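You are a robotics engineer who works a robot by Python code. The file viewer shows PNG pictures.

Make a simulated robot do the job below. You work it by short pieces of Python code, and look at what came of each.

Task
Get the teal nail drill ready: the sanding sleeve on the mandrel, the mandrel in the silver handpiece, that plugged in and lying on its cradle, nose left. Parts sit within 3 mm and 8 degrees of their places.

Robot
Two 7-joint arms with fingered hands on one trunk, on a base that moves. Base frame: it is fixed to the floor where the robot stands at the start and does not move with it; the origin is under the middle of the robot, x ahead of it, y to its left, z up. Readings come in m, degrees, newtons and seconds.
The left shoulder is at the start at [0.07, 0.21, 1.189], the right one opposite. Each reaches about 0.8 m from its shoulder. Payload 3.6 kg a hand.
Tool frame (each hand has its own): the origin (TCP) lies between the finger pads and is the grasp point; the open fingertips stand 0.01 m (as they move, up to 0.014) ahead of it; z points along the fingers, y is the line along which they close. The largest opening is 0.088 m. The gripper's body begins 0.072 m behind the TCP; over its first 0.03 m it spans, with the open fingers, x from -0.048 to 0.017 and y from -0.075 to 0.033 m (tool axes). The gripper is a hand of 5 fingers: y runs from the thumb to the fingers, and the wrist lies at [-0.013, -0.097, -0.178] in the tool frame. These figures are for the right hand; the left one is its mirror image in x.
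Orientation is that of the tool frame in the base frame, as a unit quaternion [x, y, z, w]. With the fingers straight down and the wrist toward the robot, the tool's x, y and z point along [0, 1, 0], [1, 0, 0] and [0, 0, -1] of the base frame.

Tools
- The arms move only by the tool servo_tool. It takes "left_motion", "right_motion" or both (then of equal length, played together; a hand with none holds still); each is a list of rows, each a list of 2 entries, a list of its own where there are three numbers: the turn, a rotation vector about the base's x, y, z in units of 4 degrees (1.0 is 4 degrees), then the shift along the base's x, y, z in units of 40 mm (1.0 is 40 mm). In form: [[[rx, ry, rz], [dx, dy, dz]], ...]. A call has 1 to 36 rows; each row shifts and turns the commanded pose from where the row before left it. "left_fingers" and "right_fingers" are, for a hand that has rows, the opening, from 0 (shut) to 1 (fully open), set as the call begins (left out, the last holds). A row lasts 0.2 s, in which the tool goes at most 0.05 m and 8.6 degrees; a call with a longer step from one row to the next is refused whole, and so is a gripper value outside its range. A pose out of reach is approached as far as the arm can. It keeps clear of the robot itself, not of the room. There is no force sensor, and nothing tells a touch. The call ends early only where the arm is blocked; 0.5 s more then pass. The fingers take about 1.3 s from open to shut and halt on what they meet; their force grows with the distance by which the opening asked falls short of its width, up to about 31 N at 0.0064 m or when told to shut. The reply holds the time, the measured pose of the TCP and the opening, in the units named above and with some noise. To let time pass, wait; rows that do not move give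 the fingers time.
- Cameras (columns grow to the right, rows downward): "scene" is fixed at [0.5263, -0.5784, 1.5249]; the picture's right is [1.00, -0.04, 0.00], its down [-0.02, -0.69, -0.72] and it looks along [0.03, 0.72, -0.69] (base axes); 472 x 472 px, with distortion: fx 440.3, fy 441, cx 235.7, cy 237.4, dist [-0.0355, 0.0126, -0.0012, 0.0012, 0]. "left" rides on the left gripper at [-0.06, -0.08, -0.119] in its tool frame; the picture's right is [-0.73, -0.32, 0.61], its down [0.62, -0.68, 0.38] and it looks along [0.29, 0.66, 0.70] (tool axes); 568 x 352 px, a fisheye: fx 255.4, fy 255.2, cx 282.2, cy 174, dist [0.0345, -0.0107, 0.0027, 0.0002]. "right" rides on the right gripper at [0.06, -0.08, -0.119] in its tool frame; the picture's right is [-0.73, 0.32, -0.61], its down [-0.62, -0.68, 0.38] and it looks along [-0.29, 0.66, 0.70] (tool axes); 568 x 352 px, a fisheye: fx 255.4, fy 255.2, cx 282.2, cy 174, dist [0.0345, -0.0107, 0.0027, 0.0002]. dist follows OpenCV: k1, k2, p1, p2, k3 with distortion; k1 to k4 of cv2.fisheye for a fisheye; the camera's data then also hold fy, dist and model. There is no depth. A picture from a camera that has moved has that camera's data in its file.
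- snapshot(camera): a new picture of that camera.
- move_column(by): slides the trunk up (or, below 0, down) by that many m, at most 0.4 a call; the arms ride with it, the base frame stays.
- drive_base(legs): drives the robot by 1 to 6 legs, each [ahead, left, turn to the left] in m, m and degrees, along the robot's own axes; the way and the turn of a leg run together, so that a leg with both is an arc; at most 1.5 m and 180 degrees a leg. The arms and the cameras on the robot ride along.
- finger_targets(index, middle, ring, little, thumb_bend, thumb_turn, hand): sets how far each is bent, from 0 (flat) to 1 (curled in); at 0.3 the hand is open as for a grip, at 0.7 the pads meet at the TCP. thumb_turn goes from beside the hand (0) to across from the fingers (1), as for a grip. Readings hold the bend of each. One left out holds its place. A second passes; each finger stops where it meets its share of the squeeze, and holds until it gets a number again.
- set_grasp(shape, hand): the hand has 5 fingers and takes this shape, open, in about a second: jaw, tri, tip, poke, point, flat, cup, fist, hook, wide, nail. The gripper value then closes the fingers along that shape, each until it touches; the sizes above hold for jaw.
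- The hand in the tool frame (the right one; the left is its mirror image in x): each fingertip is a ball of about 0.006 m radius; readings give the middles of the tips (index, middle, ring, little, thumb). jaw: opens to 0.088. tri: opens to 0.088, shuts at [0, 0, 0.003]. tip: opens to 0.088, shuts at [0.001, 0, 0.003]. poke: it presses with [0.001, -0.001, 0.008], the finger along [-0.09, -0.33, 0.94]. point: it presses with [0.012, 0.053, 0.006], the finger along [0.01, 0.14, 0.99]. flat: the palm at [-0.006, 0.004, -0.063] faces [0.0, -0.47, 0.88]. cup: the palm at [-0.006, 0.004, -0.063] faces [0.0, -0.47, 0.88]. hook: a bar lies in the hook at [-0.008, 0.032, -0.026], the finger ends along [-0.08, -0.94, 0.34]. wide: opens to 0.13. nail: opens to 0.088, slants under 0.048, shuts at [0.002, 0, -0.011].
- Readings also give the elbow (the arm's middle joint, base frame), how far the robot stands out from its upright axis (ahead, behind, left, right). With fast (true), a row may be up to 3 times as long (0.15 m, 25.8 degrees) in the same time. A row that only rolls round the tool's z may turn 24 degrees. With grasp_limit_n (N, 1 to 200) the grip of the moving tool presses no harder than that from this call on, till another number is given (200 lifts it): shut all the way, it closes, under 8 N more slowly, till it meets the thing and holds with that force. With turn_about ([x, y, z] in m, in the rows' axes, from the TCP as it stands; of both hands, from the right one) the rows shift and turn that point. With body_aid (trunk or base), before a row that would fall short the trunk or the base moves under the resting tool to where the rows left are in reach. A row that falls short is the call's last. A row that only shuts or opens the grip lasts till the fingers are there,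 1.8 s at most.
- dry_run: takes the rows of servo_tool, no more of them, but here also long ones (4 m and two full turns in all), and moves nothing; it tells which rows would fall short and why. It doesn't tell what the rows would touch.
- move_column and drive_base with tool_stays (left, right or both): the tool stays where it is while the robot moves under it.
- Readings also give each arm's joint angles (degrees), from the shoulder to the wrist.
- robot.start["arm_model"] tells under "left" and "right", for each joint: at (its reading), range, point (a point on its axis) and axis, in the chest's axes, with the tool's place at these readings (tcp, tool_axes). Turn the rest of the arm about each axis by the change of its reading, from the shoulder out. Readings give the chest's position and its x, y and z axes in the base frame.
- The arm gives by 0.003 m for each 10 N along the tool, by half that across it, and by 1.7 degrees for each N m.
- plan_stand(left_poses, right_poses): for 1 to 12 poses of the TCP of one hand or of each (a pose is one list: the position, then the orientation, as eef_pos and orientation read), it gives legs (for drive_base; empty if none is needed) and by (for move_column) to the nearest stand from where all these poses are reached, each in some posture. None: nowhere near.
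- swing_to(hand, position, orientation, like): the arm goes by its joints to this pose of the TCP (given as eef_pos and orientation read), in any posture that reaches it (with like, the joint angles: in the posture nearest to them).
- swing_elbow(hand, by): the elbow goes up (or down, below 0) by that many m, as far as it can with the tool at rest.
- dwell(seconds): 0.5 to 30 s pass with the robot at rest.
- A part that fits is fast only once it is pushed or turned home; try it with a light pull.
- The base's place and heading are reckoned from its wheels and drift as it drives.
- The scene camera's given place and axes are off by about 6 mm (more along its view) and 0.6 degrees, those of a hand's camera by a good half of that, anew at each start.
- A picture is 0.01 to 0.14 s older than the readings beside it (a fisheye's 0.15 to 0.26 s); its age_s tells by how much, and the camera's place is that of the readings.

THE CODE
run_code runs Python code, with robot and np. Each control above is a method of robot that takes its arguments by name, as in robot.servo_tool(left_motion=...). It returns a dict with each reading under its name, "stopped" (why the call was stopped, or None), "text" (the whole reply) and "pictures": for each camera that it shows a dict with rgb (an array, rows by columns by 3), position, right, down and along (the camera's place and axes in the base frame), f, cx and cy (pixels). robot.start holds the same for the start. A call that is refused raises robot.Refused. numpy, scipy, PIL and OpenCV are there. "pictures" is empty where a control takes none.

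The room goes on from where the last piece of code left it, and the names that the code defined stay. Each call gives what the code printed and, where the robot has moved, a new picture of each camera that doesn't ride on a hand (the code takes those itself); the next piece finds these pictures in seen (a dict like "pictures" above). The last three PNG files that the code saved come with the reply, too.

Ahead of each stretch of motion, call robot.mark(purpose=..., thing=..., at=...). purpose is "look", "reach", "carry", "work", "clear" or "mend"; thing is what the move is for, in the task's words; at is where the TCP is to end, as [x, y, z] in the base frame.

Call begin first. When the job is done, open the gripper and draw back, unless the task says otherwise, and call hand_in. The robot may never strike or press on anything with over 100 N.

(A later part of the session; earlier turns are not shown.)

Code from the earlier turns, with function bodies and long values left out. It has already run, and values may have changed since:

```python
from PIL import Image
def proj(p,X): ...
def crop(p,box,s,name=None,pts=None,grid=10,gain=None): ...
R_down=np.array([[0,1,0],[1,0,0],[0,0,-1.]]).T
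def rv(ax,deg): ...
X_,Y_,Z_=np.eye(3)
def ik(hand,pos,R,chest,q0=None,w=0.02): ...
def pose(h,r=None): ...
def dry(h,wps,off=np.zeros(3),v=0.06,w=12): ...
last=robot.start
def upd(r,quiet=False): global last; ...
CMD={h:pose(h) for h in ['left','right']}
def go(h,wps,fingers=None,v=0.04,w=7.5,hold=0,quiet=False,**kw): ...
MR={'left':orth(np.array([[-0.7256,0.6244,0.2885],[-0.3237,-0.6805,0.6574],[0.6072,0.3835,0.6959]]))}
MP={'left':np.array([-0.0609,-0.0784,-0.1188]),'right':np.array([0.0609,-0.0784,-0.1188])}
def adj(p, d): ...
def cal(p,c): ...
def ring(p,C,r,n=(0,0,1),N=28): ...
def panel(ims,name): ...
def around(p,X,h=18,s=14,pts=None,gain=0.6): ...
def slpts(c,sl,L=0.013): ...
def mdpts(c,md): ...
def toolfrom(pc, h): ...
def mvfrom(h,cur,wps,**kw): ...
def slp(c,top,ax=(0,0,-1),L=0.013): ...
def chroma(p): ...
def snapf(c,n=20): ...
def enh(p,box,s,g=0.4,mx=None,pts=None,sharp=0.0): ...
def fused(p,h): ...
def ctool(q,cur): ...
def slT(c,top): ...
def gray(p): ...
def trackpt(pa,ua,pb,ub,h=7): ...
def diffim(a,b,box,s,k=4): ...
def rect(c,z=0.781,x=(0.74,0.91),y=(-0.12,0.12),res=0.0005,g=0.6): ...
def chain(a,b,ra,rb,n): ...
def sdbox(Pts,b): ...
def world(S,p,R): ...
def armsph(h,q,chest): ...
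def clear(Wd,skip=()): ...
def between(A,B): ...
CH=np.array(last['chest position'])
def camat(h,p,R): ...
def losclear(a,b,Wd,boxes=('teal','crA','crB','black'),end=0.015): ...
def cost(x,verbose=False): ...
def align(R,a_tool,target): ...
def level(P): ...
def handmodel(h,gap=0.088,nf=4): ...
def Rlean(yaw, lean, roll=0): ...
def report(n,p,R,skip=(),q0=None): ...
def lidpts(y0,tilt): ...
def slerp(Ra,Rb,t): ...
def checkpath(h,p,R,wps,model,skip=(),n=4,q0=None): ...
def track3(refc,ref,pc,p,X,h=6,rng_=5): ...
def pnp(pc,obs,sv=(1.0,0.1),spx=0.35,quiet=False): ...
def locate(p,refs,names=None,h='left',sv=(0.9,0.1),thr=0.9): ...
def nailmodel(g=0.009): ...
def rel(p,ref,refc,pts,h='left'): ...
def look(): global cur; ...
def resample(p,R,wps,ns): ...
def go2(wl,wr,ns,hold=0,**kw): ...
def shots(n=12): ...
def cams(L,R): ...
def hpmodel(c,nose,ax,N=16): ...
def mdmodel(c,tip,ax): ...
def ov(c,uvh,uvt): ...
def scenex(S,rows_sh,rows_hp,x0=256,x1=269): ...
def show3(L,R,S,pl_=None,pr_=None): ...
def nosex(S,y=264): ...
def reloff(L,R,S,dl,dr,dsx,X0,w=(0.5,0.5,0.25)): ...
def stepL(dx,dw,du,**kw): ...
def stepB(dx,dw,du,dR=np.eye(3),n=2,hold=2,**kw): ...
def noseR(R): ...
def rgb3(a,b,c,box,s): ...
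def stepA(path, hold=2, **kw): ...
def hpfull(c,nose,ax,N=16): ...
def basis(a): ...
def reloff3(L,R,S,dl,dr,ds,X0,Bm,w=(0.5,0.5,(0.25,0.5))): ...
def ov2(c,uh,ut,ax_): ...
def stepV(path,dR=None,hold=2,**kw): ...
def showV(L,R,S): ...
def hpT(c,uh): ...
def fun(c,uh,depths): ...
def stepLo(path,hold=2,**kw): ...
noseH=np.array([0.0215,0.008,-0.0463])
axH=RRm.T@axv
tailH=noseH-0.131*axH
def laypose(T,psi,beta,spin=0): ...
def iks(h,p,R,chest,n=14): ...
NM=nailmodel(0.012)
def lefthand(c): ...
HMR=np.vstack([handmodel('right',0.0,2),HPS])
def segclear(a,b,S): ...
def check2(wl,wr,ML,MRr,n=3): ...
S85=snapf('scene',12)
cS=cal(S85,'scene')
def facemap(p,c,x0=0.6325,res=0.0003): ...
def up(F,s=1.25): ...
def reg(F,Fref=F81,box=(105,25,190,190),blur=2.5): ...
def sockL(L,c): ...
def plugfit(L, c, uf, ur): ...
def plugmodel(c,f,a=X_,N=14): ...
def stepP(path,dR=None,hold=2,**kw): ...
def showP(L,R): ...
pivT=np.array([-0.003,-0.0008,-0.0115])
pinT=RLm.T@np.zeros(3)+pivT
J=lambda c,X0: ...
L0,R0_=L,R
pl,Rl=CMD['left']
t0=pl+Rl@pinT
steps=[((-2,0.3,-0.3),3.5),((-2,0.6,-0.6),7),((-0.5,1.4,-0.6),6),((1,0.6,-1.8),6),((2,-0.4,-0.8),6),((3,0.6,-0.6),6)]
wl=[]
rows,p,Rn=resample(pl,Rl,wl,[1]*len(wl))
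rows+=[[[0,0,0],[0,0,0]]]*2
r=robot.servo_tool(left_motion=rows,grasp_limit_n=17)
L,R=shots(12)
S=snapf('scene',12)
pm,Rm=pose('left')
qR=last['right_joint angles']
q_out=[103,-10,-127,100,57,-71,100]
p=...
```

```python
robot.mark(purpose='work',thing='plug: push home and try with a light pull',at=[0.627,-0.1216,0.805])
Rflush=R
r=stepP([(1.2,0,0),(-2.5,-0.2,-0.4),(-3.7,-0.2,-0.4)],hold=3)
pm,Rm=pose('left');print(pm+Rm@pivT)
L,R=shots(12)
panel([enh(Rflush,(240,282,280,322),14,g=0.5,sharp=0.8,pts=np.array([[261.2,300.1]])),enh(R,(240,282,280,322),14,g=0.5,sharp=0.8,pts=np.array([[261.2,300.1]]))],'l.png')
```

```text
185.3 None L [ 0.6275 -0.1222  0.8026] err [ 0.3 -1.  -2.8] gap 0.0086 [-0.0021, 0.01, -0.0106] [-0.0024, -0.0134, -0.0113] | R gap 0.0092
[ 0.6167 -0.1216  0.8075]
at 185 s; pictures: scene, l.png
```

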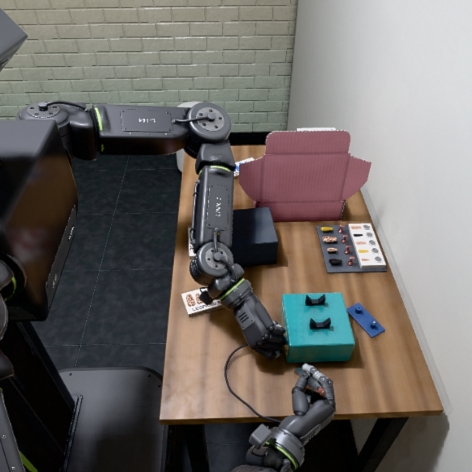

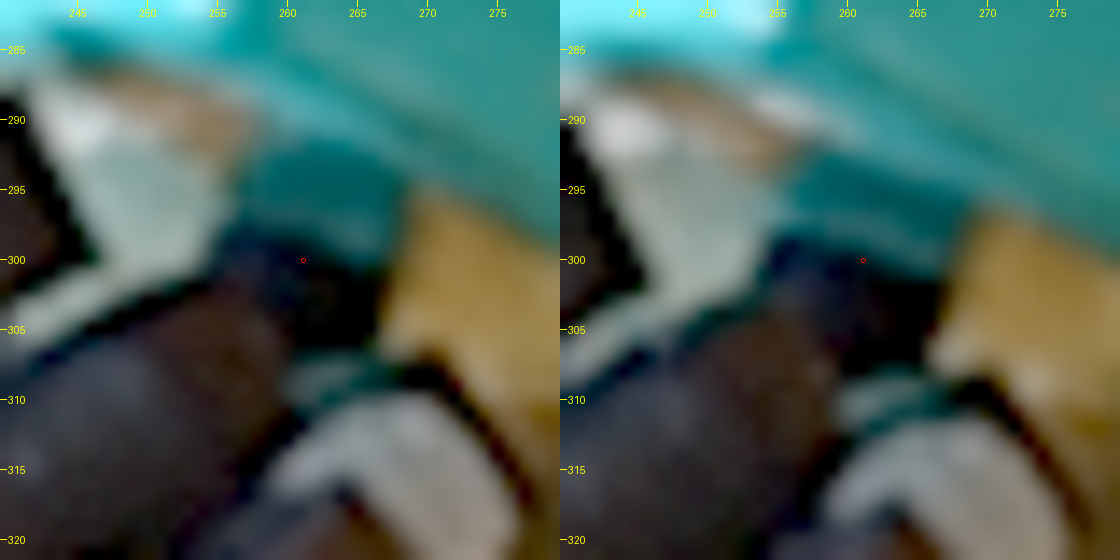

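```python
print(last['text'])
pl,Rl=CMD['left']
zt=Rl[:,2]
wl1=[(pl-0.035*zt,Rl),(np.array([0.53,0.0,0.90]),Rl),(np.array([0.48,0.13,0.92]),Rl)]
checkpath('left',pl,Rl,wl1,NM,skip=('hp',))
# right: tool pose from handpiece tail position and angle (about X) ; tool y kept along base x
def Rh(beta,spin=0):
    # axis elevation beta toward +y
    el0=np.degrees(np.arctan2(0.630,0.775))  # elevation of the axis at R_down
    a=np.array([0,np.cos(np.radians(beta)),np.sin(np.radians(beta))])
    return rv(a,spin)@rv(X_,beta-el0)@R_down
def hpose(T,beta,spin=0):
    R_=Rh(beta,spin);return np.array(T)-R_@tailH,R_
print(Rh(129.1).round(2), (Rh(14)@axH).round(3))
print(CMD['right'][0]+CMD['right'][1]@tailH)
q=last['right_joint angles']
for T,b,sp in [((0.654,-0.181,0.80),129,0),((0.657,-0.183,0.83),115,0),((0.665,-0.185,0.86),95,0),((0.675,-0.175,0.875),75,0),((0.685,-0.16,0.882),55,0),((0.69,-0.145,0.882),35,0),((0.6932,-0.13,0.878),20,0),((0.6932,-0.126,0.86),14,0)]:
    p,R_=hpose(T,b,sp);q,e,an,mg,el=ik('right',p,R_,CH,q)
    c=clear(np.vstack([world(HMR,p,R_),armsph('right',q,CH)]),('hp',));k=sorted(c,key=c.get)[:3]
    print(b,p.round(3),np.round(q).astype(int),round(mg),round(e*1000),el.round(2),{x:round(c[x]*1000) for x in k})
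```

```text
time: 185.3
left_eef_pos: [0.6275, -0.1222, 0.8026]
left_orientation: [0.903, 0.006, 0.429, -0.005]
left_finger_gap: 0.0086
left_shape: nail
left_bend: [0.73, 1.0, 1.0, 1.0, 0.5, 1.0]
left_fingertips: [[-0.0021, 0.01, -0.0106], [0.0073, -0.0019, -0.0487], [0.0203, -0.0036, -0.0546], [0.0312, -0.0058, -0.0595], [-0.0024, -0.0134, -0.0113]]
left_joint angles: [82.1, 21.5, -114.2, 110.5, 3.5, -45.9, 28.6]
left_elbow: [0.4836, 0.2423, 1.0483]
right_eef_pos: [0.6521, -0.2168, 0.8775]
right_orientation: [0.497, 0.5, 0.502, -0.501]
right_finger_gap: 0.0092
right_shape: tri
right_bend: [0.75, 0.75, 0.95, 0.96, 0.8, 1.0]
right_fingertips: [[0.0049, -0.004, -0.0017], [-0.0079, -0.0004, -0.0042], [-0.0207, -0.0064, -0.0472], [-0.031, -0.0068, -0.0517], [0.0004, 0.0055, -0.0044]]
right_joint angles: [31.7, 58.7, -55.2, 95.2, 4.5, 26.4, 143.6]
right_elbow: [0.3013, -0.5161, 0.9553]
left joints allow a turn about the tool's z of: [50.0, -110.0]
trunk travel left (down, up): [-0.635, 0.305]
robot x, y, heading: [0.1247, -0.0538, 0.0]
stands out: [0.569, 0.267, 0.363, 0.535]
chest position: [0.1271, -0.0578, 1.0971]
chest axes: [[1.0, -0.0004, -0.0035], [0.0004, 1.0, 0.0014], [0.0035, -0.0014, 1.0]]
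[ 0.6   -0.121  0.828] [ 52  26 -81 117  11 -55  -9] m26 {'teal': 10, 'table': 30, 'leo': 32}
[0.53 0.   0.9 ] [ 26  41 -44 144  29 -67 -35] m-1 {'teal': 54, 'leo': 60, 'table': 64}
[0.48 0.13 0.92] [-52  80  36 144  85 -25 -70] m-1 {'black': 64, 'table': 101, 'leo': 114}
[[ 0.  1.  0.]
 [ 0.  0.  1.]
 [ 1.  0. -0.]] [0.044 0.969 0.242]
[ 0.6542 -0.1808  0.7989]
129 [ 0.652 -0.217  0.88 ] [ 53  62 -85  94  34  30 122] 50 0 [ 0.33 -0.52  1.  ] {'table': 17, 'teal': 26, 'crB': 68}
115 [ 0.655 -0.199  0.916] [  78   65 -103  105   36   14  121] 39 0 [ 0.34 -0.53  1.06] {'teal': 26, 'table': 48, 'crB': 61}
95 [ 0.663 -0.17   0.947] [ 55  59 -59 112  76 -33  66] 32 0 [ 0.35 -0.52  1.01] {'teal': 34, 'crB': 58, 'table': 79}
75 [ 0.673 -0.131  0.951] [ 82  51 -82 112  62 -48  81] 32 0 [ 0.41 -0.49  1.07] {'teal': 37, 'crB': 47, 'table': 94}
55 [ 0.683 -0.093  0.939] [ 102   34 -104  105   62  -57   88] 24 0 [ 0.46 -0.41  1.15] {'crB': 34, 'teal': 37, 'crA': 71}
35 [ 0.688 -0.063  0.912] [ 112   13 -119   95   70  -63   89] 18 0 [ 0.48 -0.31  1.2 ] {'crB': 19, 'teal': 35, 'crA': 39}
20 [ 0.691 -0.042  0.886] [ 111   -2 -126   83   75  -69   84] 12 0 [ 0.48 -0.23  1.2 ] {'crB': 7, 'crA': 16, 'teal': 28}
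14 [ 0.691 -0.038  0.859] [ 107   -8 -129   78   75  -72   82] 9 0 [ 0.49 -0.2   1.17] {'crB': -13, 'crA': 0, 'teal': 6}
at 185 s; pictures: none, as the robot has not moved
```

```python
print(MP,MR)
Rset=[]
q=last['right_joint angles']
for T,b in [((0.665,-0.185,0.86),95),((0.675,-0.175,0.875),75),((0.685,-0.16,0.882),55),((0.69,-0.145,0.882),35),((0.6932,-0.13,0.878),20),((0.6932,-0.126,0.86),14)]:
    p,R_=hpose(T,b);q,e,an,mg,el=ik('right',p,R_,CH,q);Rset.append(np.vstack([world(HMR,p,R_),armsph('right',q,CH)]))
Rall=np.vstack(Rset)
def seen_left(p,R_,X):
    cp=p+R_@MP['left'];d=X-cp;n=np.linalg.norm(d);d/=n
    Wd=world(NM,p,R_);Wd=Wd[np.linalg.norm(Wd[:,:3]-cp,axis=1)>0.05]
    t=(Wd[:,:3]-cp)@d;dist=np.linalg.norm(Wd[:,:3]-cp-np.outer(t,d),axis=1)-Wd[:,3]
    dc=(R_@MR['left']).T@d;th=np.arccos(dc[2]);uv=np.array([282,174])+255*th*dc[:2]/np.hypot(*dc[:2])
    return dist[t>0].min(),uv,n
res=[]
for x in (0.50,0.54,0.57):
  for y in (0.0,0.05,0.10):
    for z in (0.86,0.90):
      for yaw in (-30,-50,-70):
        for lean in (51,65,80):
            R_=rv(Z_,yaw)@rv(Y_,-lean)@rv(Z_,-90)@R_down;p=np.array([x,y,z])
            o=[seen_left(p,R_,np.array(X)) for X in [(0.693,-0.058,0.86),(0.693,-0.112,0.86),(0.62,-0.12,0.811)]]
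            if min(a[0] for a in o)<0.003 or any(not(20<a[1][0]<540 and 15<a[1][1]<335) for a in o): continue
            A=world(NM,p,R_);c=clear(A,('hp',))
            if min(c.values())<0.02: continue
            q,e,an,mg,el=ik('left',p,R_,CH,last['left_joint angles'])
            if e>0.001 or mg<5: continue
            A=np.vstack([A,armsph('left',q,CH)])
            res.append((round(between(A,Rall)*1000),x,y,z,yaw,lean,round(mg),np.round(q).astype(int).tolist(),[(round(a[0]*1000),a[1].round().tolist(),round(a[2],2)) for a in o]))
for r_ in sorted(res,reverse=True)[:25]: print(r_)
```

```text
{'left': array([-0.0609, -0.0784, -0.1188]), 'right': array([ 0.0609, -0.0784, -0.1188])} {'left': array([[-0.7257,  0.6245,  0.2888],
       [-0.3238, -0.6804,  0.6575],
       [ 0.6071,  0.3836,  0.696 ]]), 'right': array([[-0.7257, -0.6245, -0.2888],
       [ 0.3238, -0.6804,  0.6575],
       [-0.6071,  0.3836,  0.696 ]])}
(99, 0.5, 0.0, 0.86, -30, 65, 6, [46, 67, -81, 138, 46, -12, -64], [(24, [336.0, 323.0], np.float64(0.33)), (11, [323.0, 295.0], np.float64(0.37)), (20, [341.0, 239.0], np.float64(0.32))])
(92, 0.5, 0.1, 0.9, -30, 65, 6, [17, 89, -44, 138, -34, 18, 22], [(16, [339.0, 264.0], np.float64(0.4)), (13, [328.0, 246.0], np.float64(0.44)), (30, [340.0, 197.0], np.float64(0.41))])
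(85, 0.5, 0.1, 0.9, -50, 80, 22, [25, 81, -53, 122, -16, 46, -12], [(42, [404.0, 291.0], np.float64(0.37)), (38, [394.0, 274.0], np.float64(0.42)), (43, [399.0, 219.0], np.float64(0.4))])
(82, 0.5, 0.1, 0.9, -50, 65, 19, [38, 81, -58, 125, -33, 46, 18], [(32, [363.0, 314.0], np.float64(0.38)), (24, [353.0, 298.0], np.float64(0.43)), (30, [364.0, 245.0], np.float64(0.41))])
(80, 0.5, 0.05, 0.9, -30, 80, 6, [68, 80, -107, 138, -132, -13, 104], [(38, [388.0, 262.0], np.float64(0.36)), (35, [374.0, 240.0], np.float64(0.4)), (42, [381.0, 184.0], np.float64(0.36))])
(78, 0.5, 0.1, 0.9, -50, 51, 19, [57, 79, -70, 125, -46, 51, 43], [(24, [324.0, 332.0], np.float64(0.38)), (15, [313.0, 317.0], np.float64(0.43)), (11, [329.0, 266.0], np.float64(0.41))])
(71, 0.54, 0.0, 0.86, -30, 65, 13, [63, 64, -94, 131, 57, -7, -69], [(16, [327.0, 305.0], np.float64(0.3)), (4, [315.0, 277.0], np.float64(0.34)), (21, [332.0, 213.0], np.float64(0.3))])
(64, 0.5, 0.05, 0.9, -50, 65, 16, [57, 76, -79, 128, -38, 36, 25], [(38, [375.0, 332.0], np.float64(0.34)), (31, [363.0, 313.0], np.float64(0.38)), (33, [376.0, 254.0], np.float64(0.36))])
(61, 0.54, 0.1, 0.9, -30, 80, 8, [85, 82, -120, 128, -156, -23, 134], [(34, [364.0, 224.0], np.float64(0.37)), (33, [353.0, 206.0], np.float64(0.41)), (42, [357.0, 151.0], np.float64(0.39))])
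(55, 0.54, 0.1, 0.9, -30, 65, 14, [35, 82, -57, 130, -43, 22, 34], [(15, [331.0, 245.0], np.float64(0.37)), (13, [321.0, 228.0], np.float64(0.42)), (34, [333.0, 175.0], np.float64(0.4))])
(50, 0.54, 0.0, 0.9, -30, 80, 11, [54, 67, -87, 133, -98, -4, 74], [(38, [392.0, 270.0], np.float64(0.29)), (35, [376.0, 243.0], np.float64(0.33)), (43, [384.0, 175.0], np.float64(0.3))])
(45, 0.54, 0.05, 0.9, -30, 80, 13, [80, 74, -115, 131, -132, -16, 110], [(35, [377.0, 244.0], np.float64(0.33)), (34, [364.0, 223.0], np.float64(0.37)), (42, [369.0, 161.0], np.float64(0.34))])
(45, 0.54, 0.0, 0.9, -30, 65, 9, [64, 66, -88, 135, 66, -12, -73], [(26, [359.0, 290.0], np.float64(0.3)), (18, [343.0, 264.0], np.float64(0.34)), (38, [361.0, 199.0], np.float64(0.31))])
(41, 0.54, 0.05, 0.9, -30, 65, 11, [52, 75, -75, 133, -69, 15, 61], [(18, [344.0, 265.0], np.float64(0.34)), (15, [331.0, 244.0], np.float64(0.38)), (35, [345.0, 185.0], np.float64(0.35))])
(27, 0.57, 0.1, 0.9, -30, 65, 20, [50, 78, -70, 124, -41, 24, 33], [(15, [325.0, 229.0], np.float64(0.36)), (14, [315.0, 213.0], np.float64(0.4)), (35, [327.0, 158.0], np.float64(0.39))])
(26, 0.54, 0.05, 0.9, -50, 51, 25, [86, 67, -102, 119, -41, 41, 43], [(24, [332.0, 325.0], np.float64(0.32)), (13, [317.0, 308.0], np.float64(0.37)), (17, [336.0, 248.0], np.float64(0.36))])
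(25, 0.57, 0.0, 0.9, -30, 65, 16, [77, 63, -100, 128, 82, -7, -85], [(23, [354.0, 273.0], np.float64(0.28)), (17, [337.0, 247.0], np.float64(0.32)), (38, [355.0, 177.0], np.float64(0.3))])
(19, 0.57, 0.05, 0.9, -30, 65, 17, [55, 71, -75, 127, -64, 18, 56], [(18, [338.0, 249.0], np.float64(0.32)), (15, [325.0, 228.0], np.float64(0.36)), (37, [339.0, 166.0], np.float64(0.34))])
(-4, 0.57, 0.0, 0.9, -50, 51, 30, [89, 55, -104, 114, -40, 36, 46], [(27, [345.0, 324.0], np.float64(0.26)), (14, [325.0, 304.0], np.float64(0.31)), (24, [347.0, 232.0], np.float64(0.3))])
at 185 s; pictures: none, as the robot has not moved
```

```python
def RL(yaw,lean): return rv(Z_,yaw)@rv(Y_,-lean)@rv(Z_,-90)@R_down
print(RL(0,51).round(2),Rl.round(2))
wl1=[(pl-0.03*zt,Rl),(np.array([0.565,-0.06,0.865]),RL(-20,56)),(np.array([0.50,0.10,0.90]),RL(-50,65))]
checkpath('left',pl,Rl,wl1,NM,skip=('hp',))
r=dry('left',wl1,v=0.04,w=7.5)
```

```text
[[ 0.63  0.    0.78]
 [ 0.   -1.    0.  ]
 [ 0.78  0.   -0.63]] [[ 0.63  0.01  0.78]
 [ 0.01 -1.    0.01]
 [ 0.78  0.   -0.63]]
[ 0.604 -0.121  0.824] [ 51  26 -80 116  11 -54 -10] m27 {'teal': 9, 'table': 29, 'leo': 31}
[ 0.565 -0.06   0.865] [ 45  45 -68 129  40 -38 -47] m15 {'teal': 40, 'leo': 46, 'black': 48}
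[0.5 0.1 0.9] [  -1   62   -8  125  124  -61 -142] m13 {'wing': 35, 'black': 38, 'table': 80}
9 every row is in reach
left fingertips at the last pose, as now bent (base frame): [[0.485, 0.102, 0.904], [0.474, 0.134, 0.928], [0.476, 0.135, 0.944], [0.477, 0.135, 0.954], [0.502, 0.118, 0.904]]
at 185 s; pictures: scene
```

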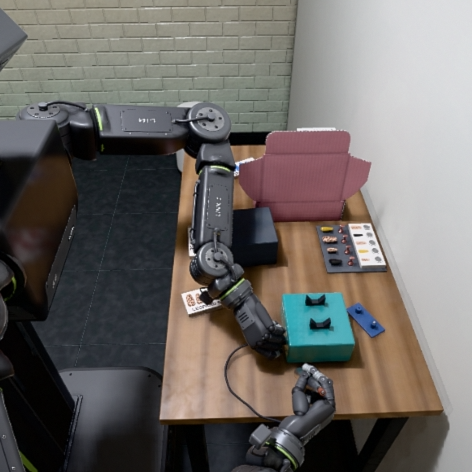

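```python
pPark=np.array([0.485,0.075,0.90]);RPark=RL(-50,65)
robot.mark(purpose='clear',thing='plug',at=pPark.tolist())
wl1=[(pl,Rl),(pl-0.012*zt,Rl),(pl-0.035*zt,Rl),(np.array([0.565,-0.06,0.865]),RL(-20,56)),(pPark,RPark)]
rows,p,Rn=resample(pl,Rl,wl1,[1,1,1,3,5]);rows+=[[[0,0,0],[0,0,0]]]*1
r=robot.servo_tool(left_motion=rows,left_fingers=0.28);upd(r,True);CMD['left']=(p,Rn);pm,Rm=pose('left')
print(r['time'],r['stopped'],'L',pm,'err',np.round((pm-p)*1000,1),'gap',r['left_finger_gap'],r['left_joint angles'],'| R gap',r['right_finger_gap'])
L,R=shots(12);S=snapf('scene',12)
Image.fromarray(L['rgb']).resize((1136,704),Image.BICUBIC).save('a.png')
Image.fromarray(R['rgb']).resize((1136,704),Image.BICUBIC).save('b.png')
panel([enh(R,(230,280,290,345),9,g=0.6,sharp=0.8,pts=np.array([[261.2,300.1]])),enh(S,(250,320,300,370),12,g=0.6,sharp=0.8)],'l.png')
```

```text
189.2 None L [0.484  0.0736 0.8993] err [-1.  -1.4 -0.7] gap 0.0247 [101.6, 80.7, -126.9, 130.7, -21.4, 34.9, 7.7] | R gap 0.0092
at 189 s; pictures: scene, a.png, b.png, l.png
```

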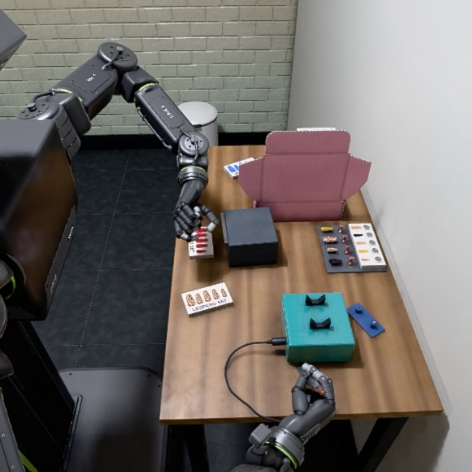

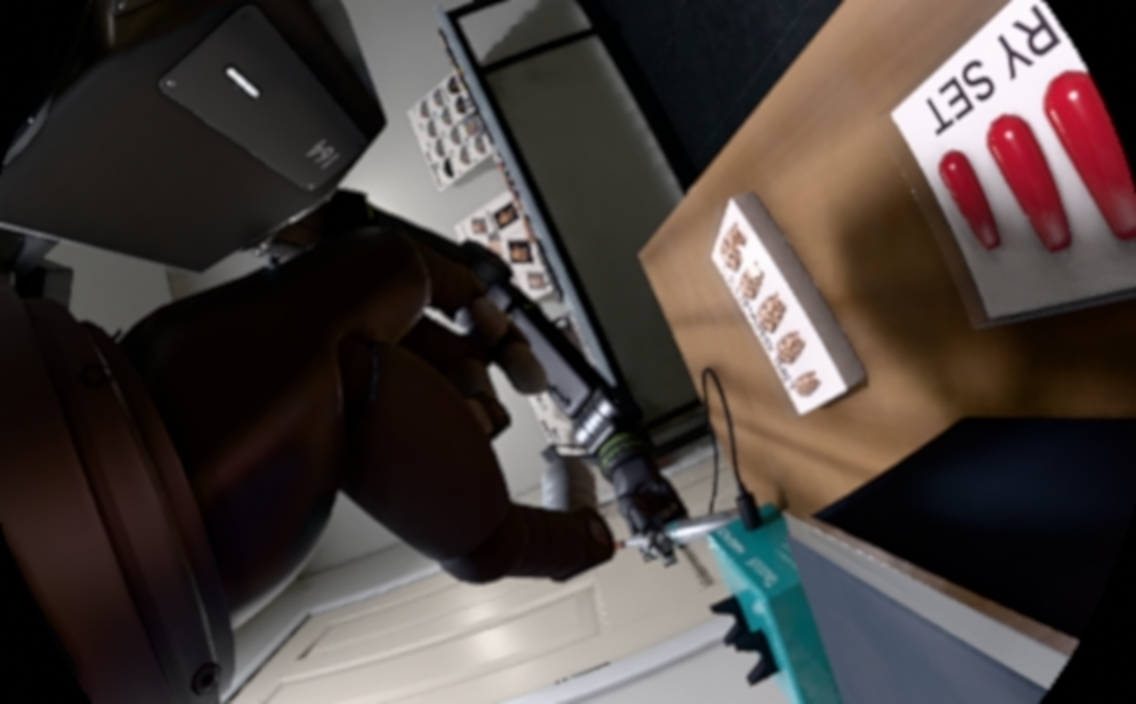

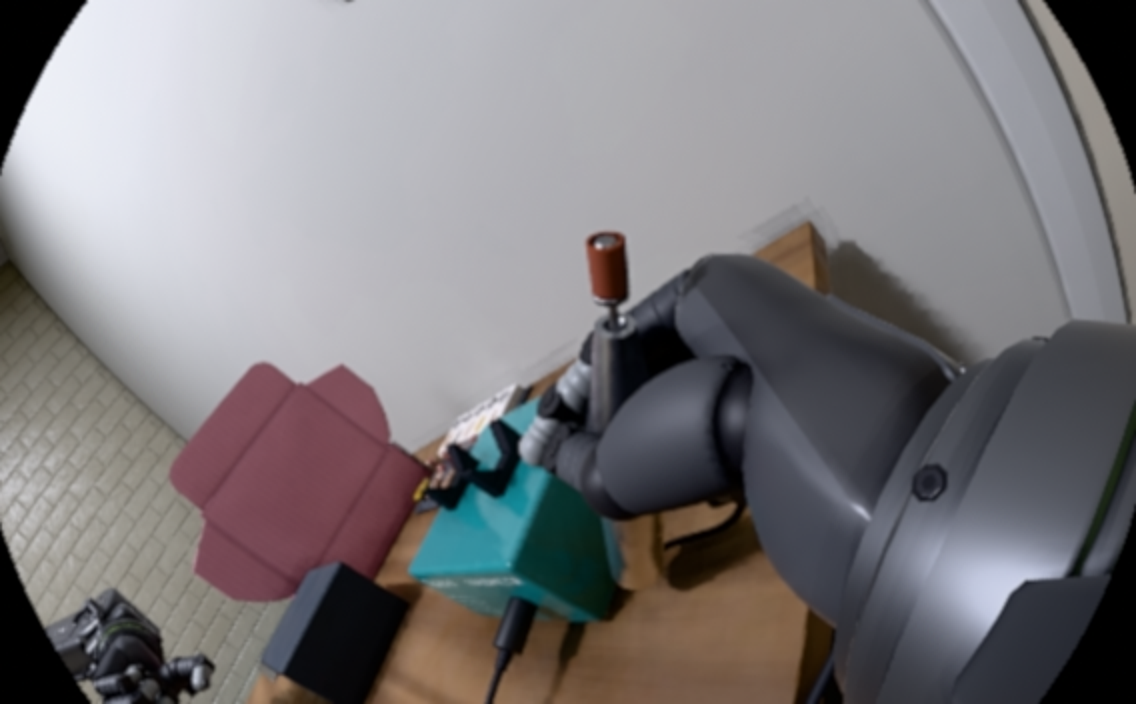

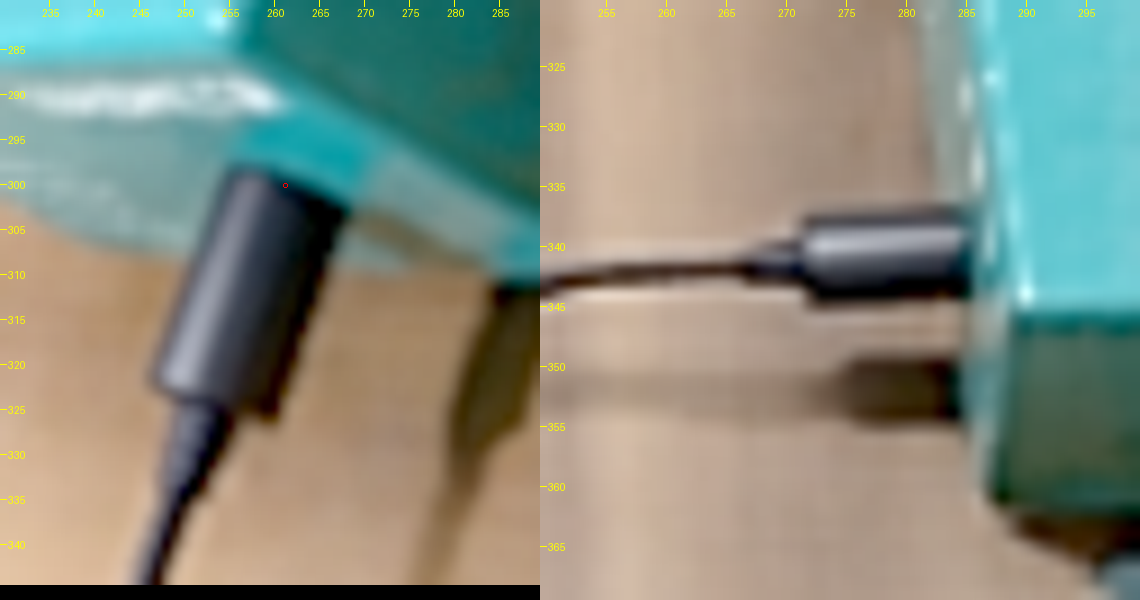

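```python
pr,Rr=pose('right')
nose=pr+Rr@noseH;ax=Rr@axH
cl=cal(L,'left')
u=hpfull(cl,nose,ax);print(u.min(0),u.max(0))
u2=hpfull(cS,nose,ax);print(u2.min(0),u2.max(0))
panel([enh(L,(300,235,390,300),7,g=0.6,sharp=0.8,pts=u),enh(S,(285,355,335,405),10,g=0.6,sharp=0.8,pts=u2)],'l.png')
way=[((0.657,-0.183,0.825),118),((0.665,-0.185,0.858),98),((0.675,-0.175,0.875),76),((0.685,-0.16,0.882),55),((0.69,-0.145,0.884),35),((0.692,-0.13,0.882),20)]
wr=[hpose(T,b) for T,b in way]
r=dry('right',wr,v=0.04,w=7.5)
r=dry('right',wr+[hpose((0.692,-0.126,0.86),14)],v=0.04,w=7.5)
```

```text
[312.824  253.5861] [376.0882 273.5229]
[294.7289 366.1636] [320.8054 390.4968]
16 every row is in reach
right fingertips at the last pose, as now bent (base frame): [[0.687, -0.037, 0.89], [0.69, -0.049, 0.896], [0.685, -0.047, 0.941], [0.684, -0.055, 0.949], [0.696, -0.041, 0.894]]
17 every row is in reach
right fingertips at the last pose, as now bent (base frame): [[0.687, -0.033, 0.858], [0.69, -0.044, 0.866], [0.685, -0.037, 0.91], [0.684, -0.044, 0.919], [0.696, -0.036, 0.862]]
at 189 s; pictures: scene, l.png
```

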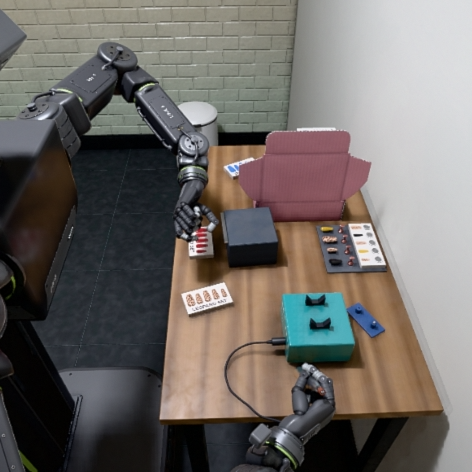

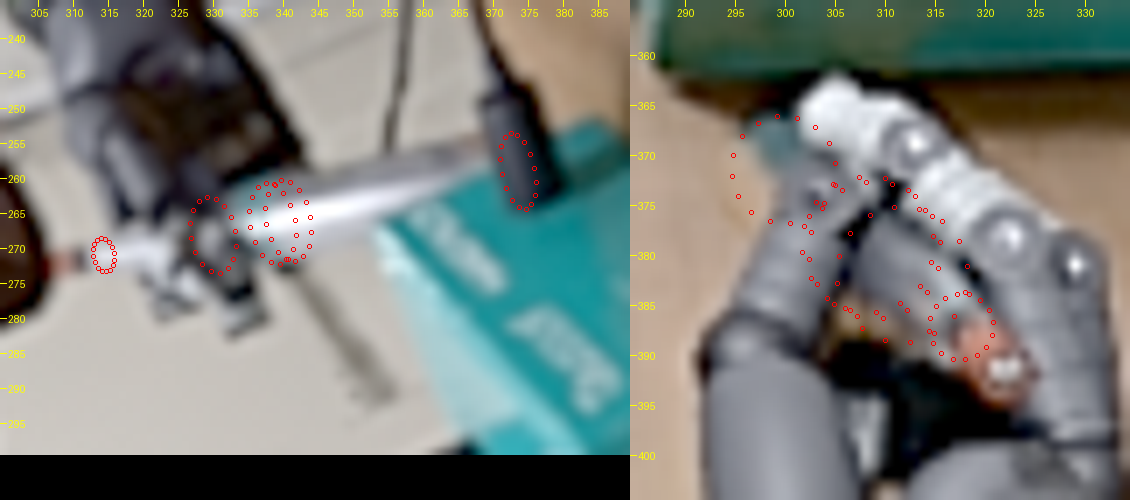

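```python
pF,RF=hpose((0.692,-0.126,0.86),14)
robot.mark(purpose='carry',thing='silver handpiece to its cradle',at=pF.round(3).tolist())
r=go('right',wr,v=0.03,w=6.0,hold=2)
print(r['time'],r['right_bend'],r['right_fingertips'],r['right_elbow'],r['chest position'])
L,R=shots(12);S=snapf('scene',12)
Image.fromarray(L['rgb']).resize((1136,704),Image.BICUBIC).save('a.png')
Image.fromarray(R['rgb']).resize((1136,704),Image.BICUBIC).save('b.png')
pr,Rr=pose('right');nose=pr+Rr@noseH;ax=Rr@axH;cl=cal(L,'left')
panel([enh(L,(305,260,395,352),6,g=0.6,sharp=0.8,pts=hpfull(cl,nose,ax)),enh(S,(280,255,350,350),7,g=0.7,sharp=0.8,pts=hpfull(cS,nose,ax))],'l.png')
```

```text
right rows 23 stopped None pos [ 0.6887 -0.0424  0.8894] err mm [-1.1  0.1 -0.6] deg [0.3  0.25 0.04] gap 0.0092 q [113.2, -2.7, -127.2, 84.7, 77.0, -68.3, 84.9]
{"right joints allow a turn about the tool's z of": [30.0, -110.0]}
195.1 [0.75, 0.75, 0.95, 0.96, 0.8, 1.0] [[0.0049, -0.004, -0.0017], [-0.0079, -0.0004, -0.0042], [-0.0207, -0.0064, -0.0458], [-0.031, -0.0068, -0.0517], [0.0004, 0.0055, -0.0044]] [0.4815, -0.2266, 1.2055] [0.1269, -0.0534, 1.1012]
at 195 s; pictures: scene, a.png, b.png, l.png
```

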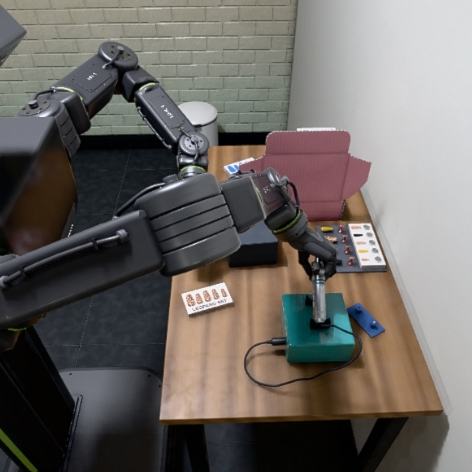

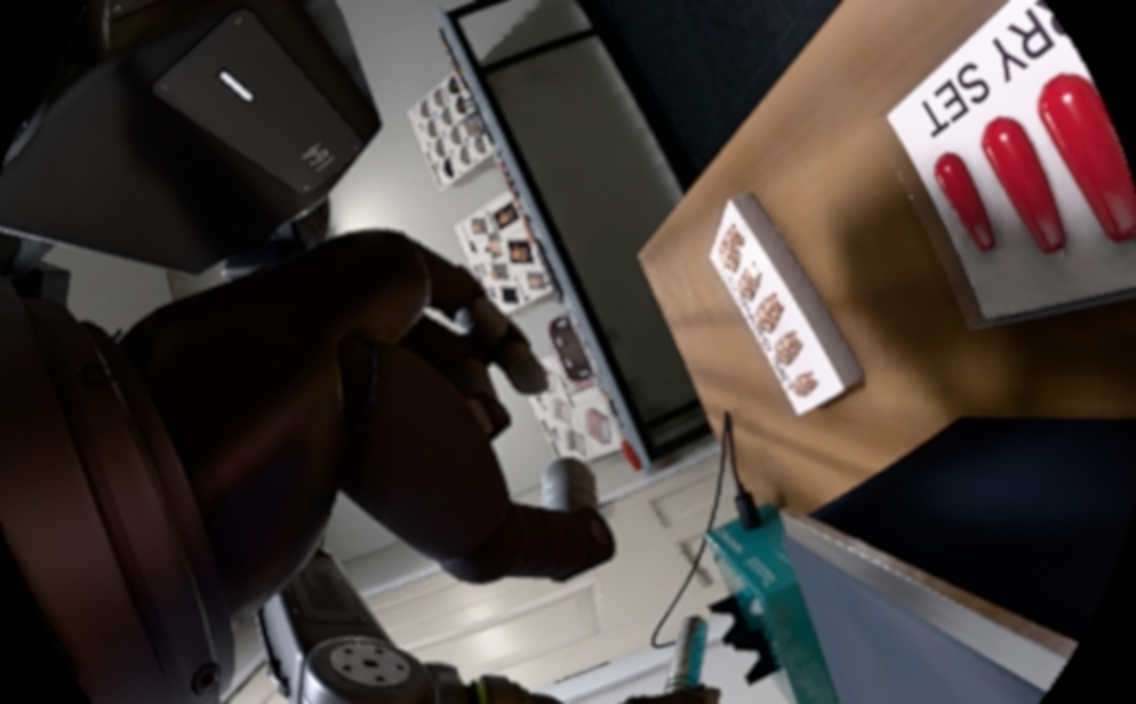

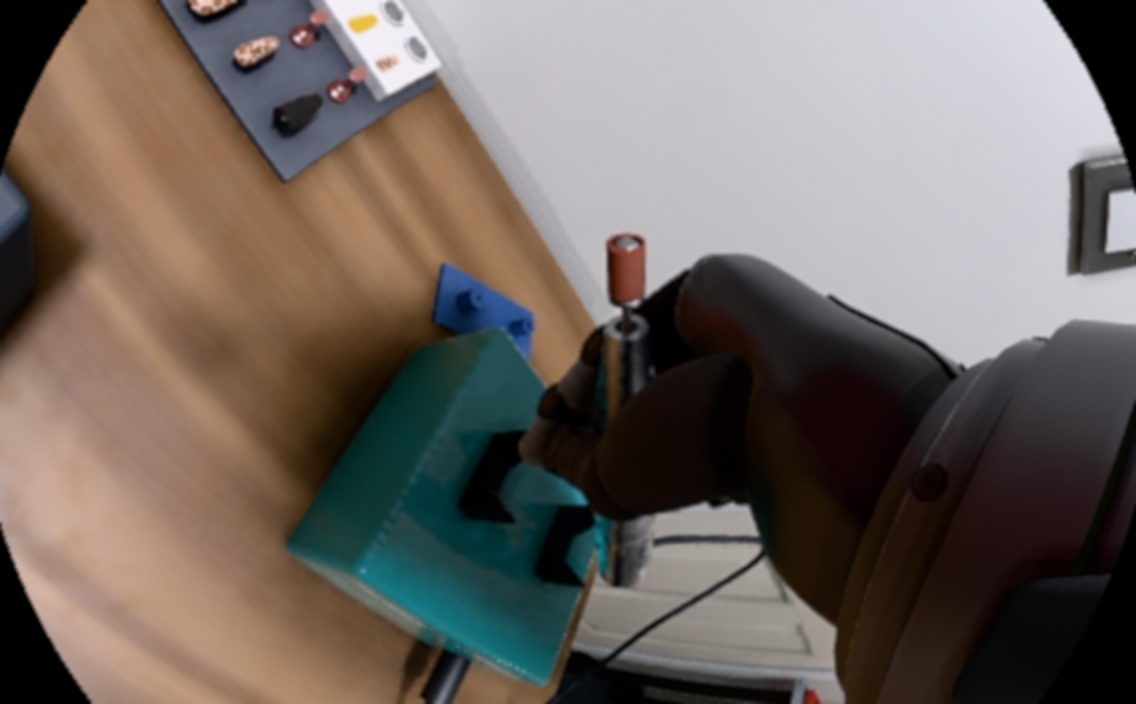

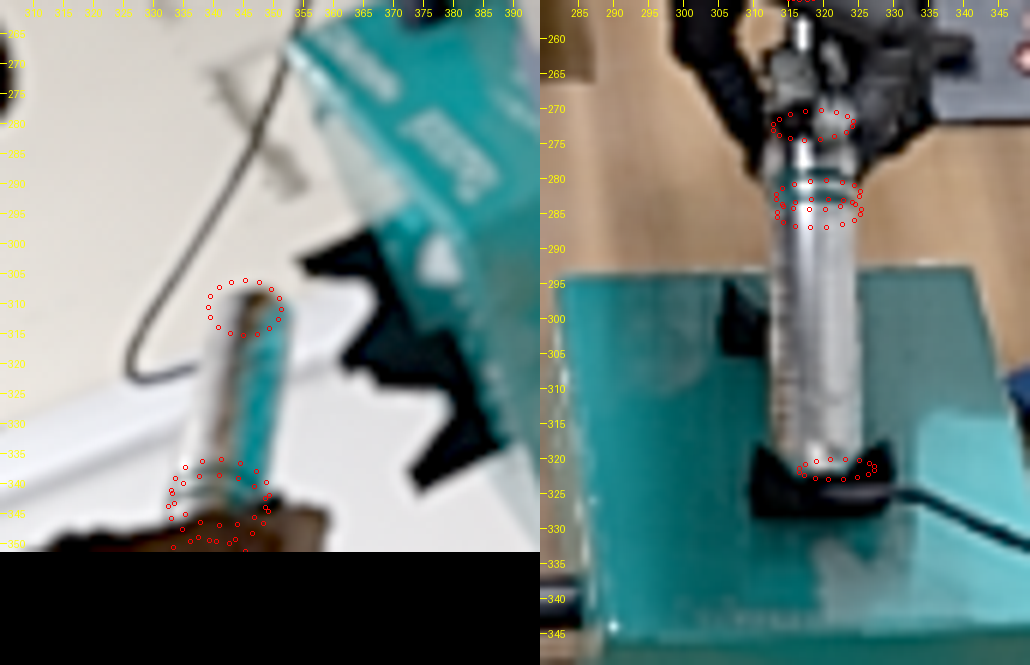

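```python
S0=robot.start['pictures']['scene']
ims=[crop(S0,(200,280,330,420),5,grid=10),enh(S,(290,300,375,395),7,g=0.7,sharp=0.8)]
panel(ims,'a.png')
panel([enh(R,(270,230,390,330),6,g=0.55,sharp=0.8,pts=hpfull(cal(R,'right'),nose,ax)),enh(S,(305,310,340,335),14,g=0.4,sharp=0.8)],'b.png')
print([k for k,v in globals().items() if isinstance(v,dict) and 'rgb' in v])
```

```text
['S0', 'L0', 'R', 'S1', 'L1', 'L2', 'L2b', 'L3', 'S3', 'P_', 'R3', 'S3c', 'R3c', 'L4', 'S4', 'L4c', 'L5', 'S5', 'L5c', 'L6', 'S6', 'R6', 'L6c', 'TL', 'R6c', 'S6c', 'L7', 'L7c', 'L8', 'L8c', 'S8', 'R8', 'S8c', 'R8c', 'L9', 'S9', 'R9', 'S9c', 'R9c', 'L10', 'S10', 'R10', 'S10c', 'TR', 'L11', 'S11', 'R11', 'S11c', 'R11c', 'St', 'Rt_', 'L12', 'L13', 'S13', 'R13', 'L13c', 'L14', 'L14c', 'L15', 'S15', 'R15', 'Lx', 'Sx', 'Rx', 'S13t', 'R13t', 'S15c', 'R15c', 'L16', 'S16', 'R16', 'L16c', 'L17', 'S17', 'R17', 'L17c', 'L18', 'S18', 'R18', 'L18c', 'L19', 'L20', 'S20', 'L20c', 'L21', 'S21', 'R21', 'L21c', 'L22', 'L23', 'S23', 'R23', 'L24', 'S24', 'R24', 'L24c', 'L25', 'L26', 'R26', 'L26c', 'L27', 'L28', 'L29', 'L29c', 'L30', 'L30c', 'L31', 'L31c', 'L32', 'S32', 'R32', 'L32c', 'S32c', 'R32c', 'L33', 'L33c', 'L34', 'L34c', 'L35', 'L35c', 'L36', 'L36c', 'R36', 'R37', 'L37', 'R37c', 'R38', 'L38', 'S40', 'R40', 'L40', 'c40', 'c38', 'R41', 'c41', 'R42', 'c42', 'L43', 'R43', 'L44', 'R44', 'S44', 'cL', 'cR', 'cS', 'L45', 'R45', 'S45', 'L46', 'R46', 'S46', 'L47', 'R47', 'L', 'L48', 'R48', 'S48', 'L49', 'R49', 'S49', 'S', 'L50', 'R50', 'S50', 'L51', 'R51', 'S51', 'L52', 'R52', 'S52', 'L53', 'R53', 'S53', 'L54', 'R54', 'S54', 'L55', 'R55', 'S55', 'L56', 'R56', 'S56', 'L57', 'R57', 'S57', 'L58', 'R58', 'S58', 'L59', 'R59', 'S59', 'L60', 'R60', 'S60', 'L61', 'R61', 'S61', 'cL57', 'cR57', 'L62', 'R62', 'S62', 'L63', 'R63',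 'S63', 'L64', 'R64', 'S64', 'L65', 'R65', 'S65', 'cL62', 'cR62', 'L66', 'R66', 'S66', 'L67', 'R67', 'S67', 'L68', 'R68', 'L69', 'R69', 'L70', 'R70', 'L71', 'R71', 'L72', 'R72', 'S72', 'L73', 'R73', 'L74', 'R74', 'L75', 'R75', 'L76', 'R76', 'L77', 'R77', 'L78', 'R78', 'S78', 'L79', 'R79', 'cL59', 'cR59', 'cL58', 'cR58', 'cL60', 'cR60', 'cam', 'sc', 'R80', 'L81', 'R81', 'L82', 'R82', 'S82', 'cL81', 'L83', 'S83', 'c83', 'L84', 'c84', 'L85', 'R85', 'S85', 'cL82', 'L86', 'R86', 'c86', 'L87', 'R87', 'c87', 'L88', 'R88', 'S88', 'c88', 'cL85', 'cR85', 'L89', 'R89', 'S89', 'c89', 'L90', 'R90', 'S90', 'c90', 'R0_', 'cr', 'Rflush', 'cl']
at 195 s; pictures: a.png, b.png
```

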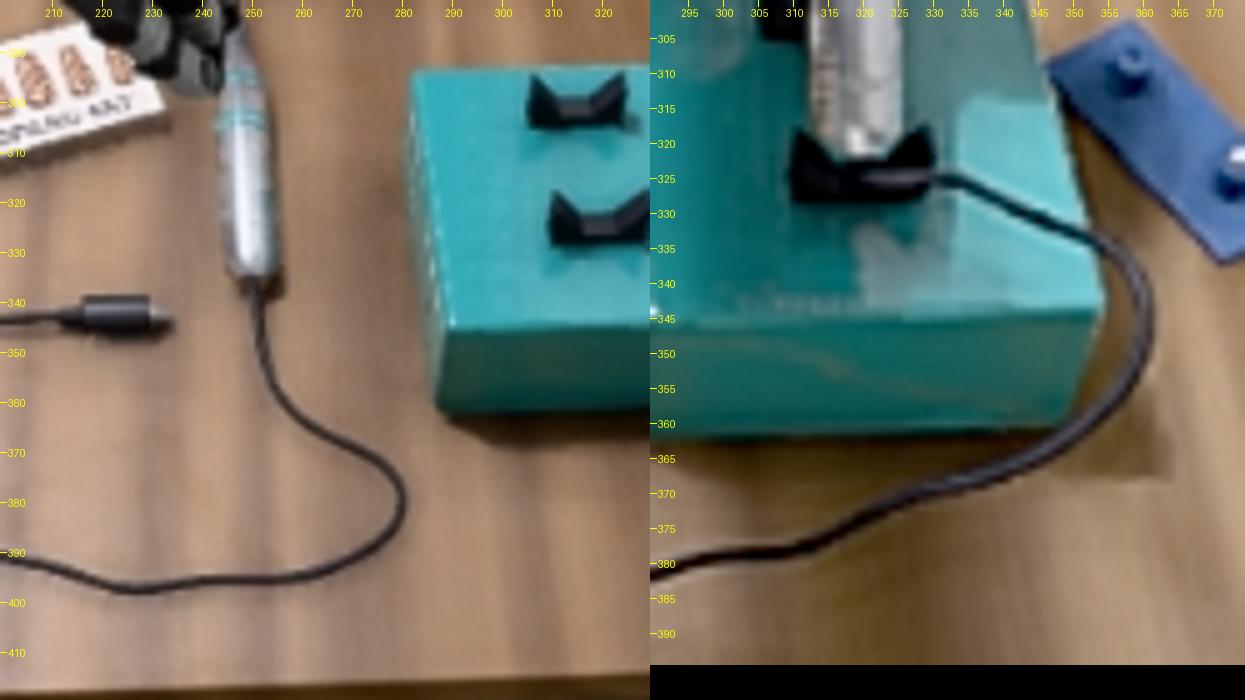

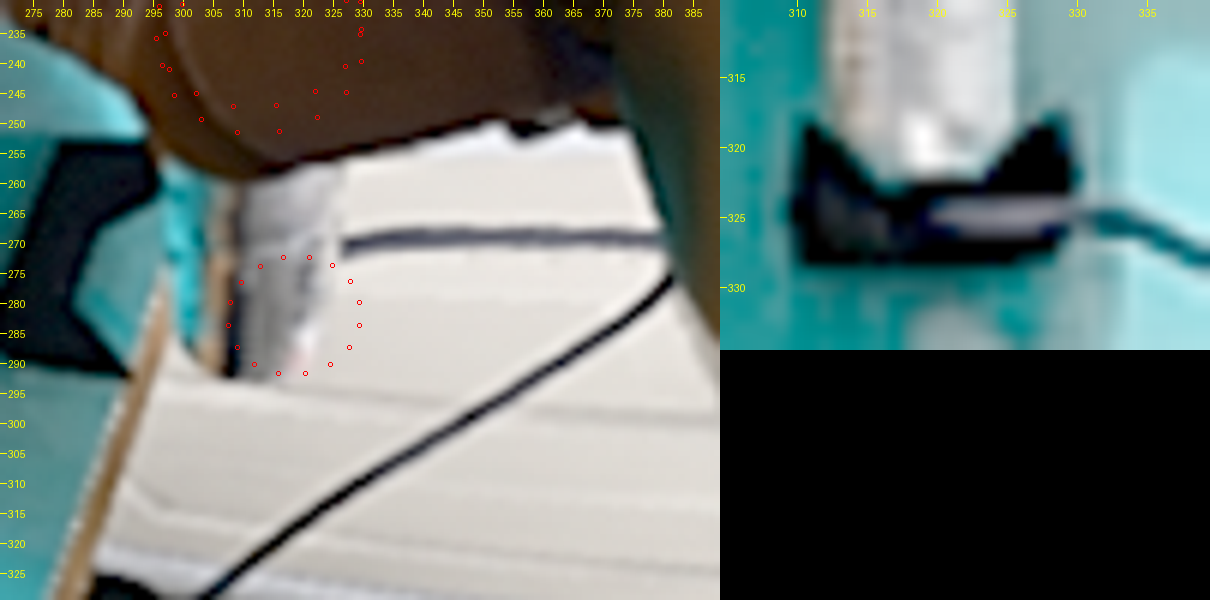

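```python
L91,R91,S91=L,R,S
cl,cr=cal(L,'left'),cal(R,'right')
def cradlepts():
    P=[]
    for y in (-0.0635,-0.054,-0.117,-0.108):
        P+=[(0.6757,y,0.842),(0.7107,y,0.842),(0.6757,y,0.864),(0.7107,y,0.864),(0.6877,y,0.8495),(0.6987,y,0.8495)]
    P+=[(x,y,0.842) for x in(0.632,0.751) for y in(-0.149,-0.033)]
    return np.array(P)
CP=cradlepts()
enh(R,(215,150,345,305),7,g=0.5,sharp=0.8,pts=np.vstack([proj(cr,CP)])).save('a.png')
panel([enh(L,(320,280,395,352),8,g=0.7,sharp=0.8,pts=proj(cl,CP)),enh(S,(295,245,345,335),9,g=0.7,sharp=0.8,pts=proj(cS,CP))],'b.png')
enh(R,(290,105,340,215),8,g=0.7,sharp=0.8).save('l.png')
```

```text
at 195 s; pictures: a.png, b.png, l.png
```

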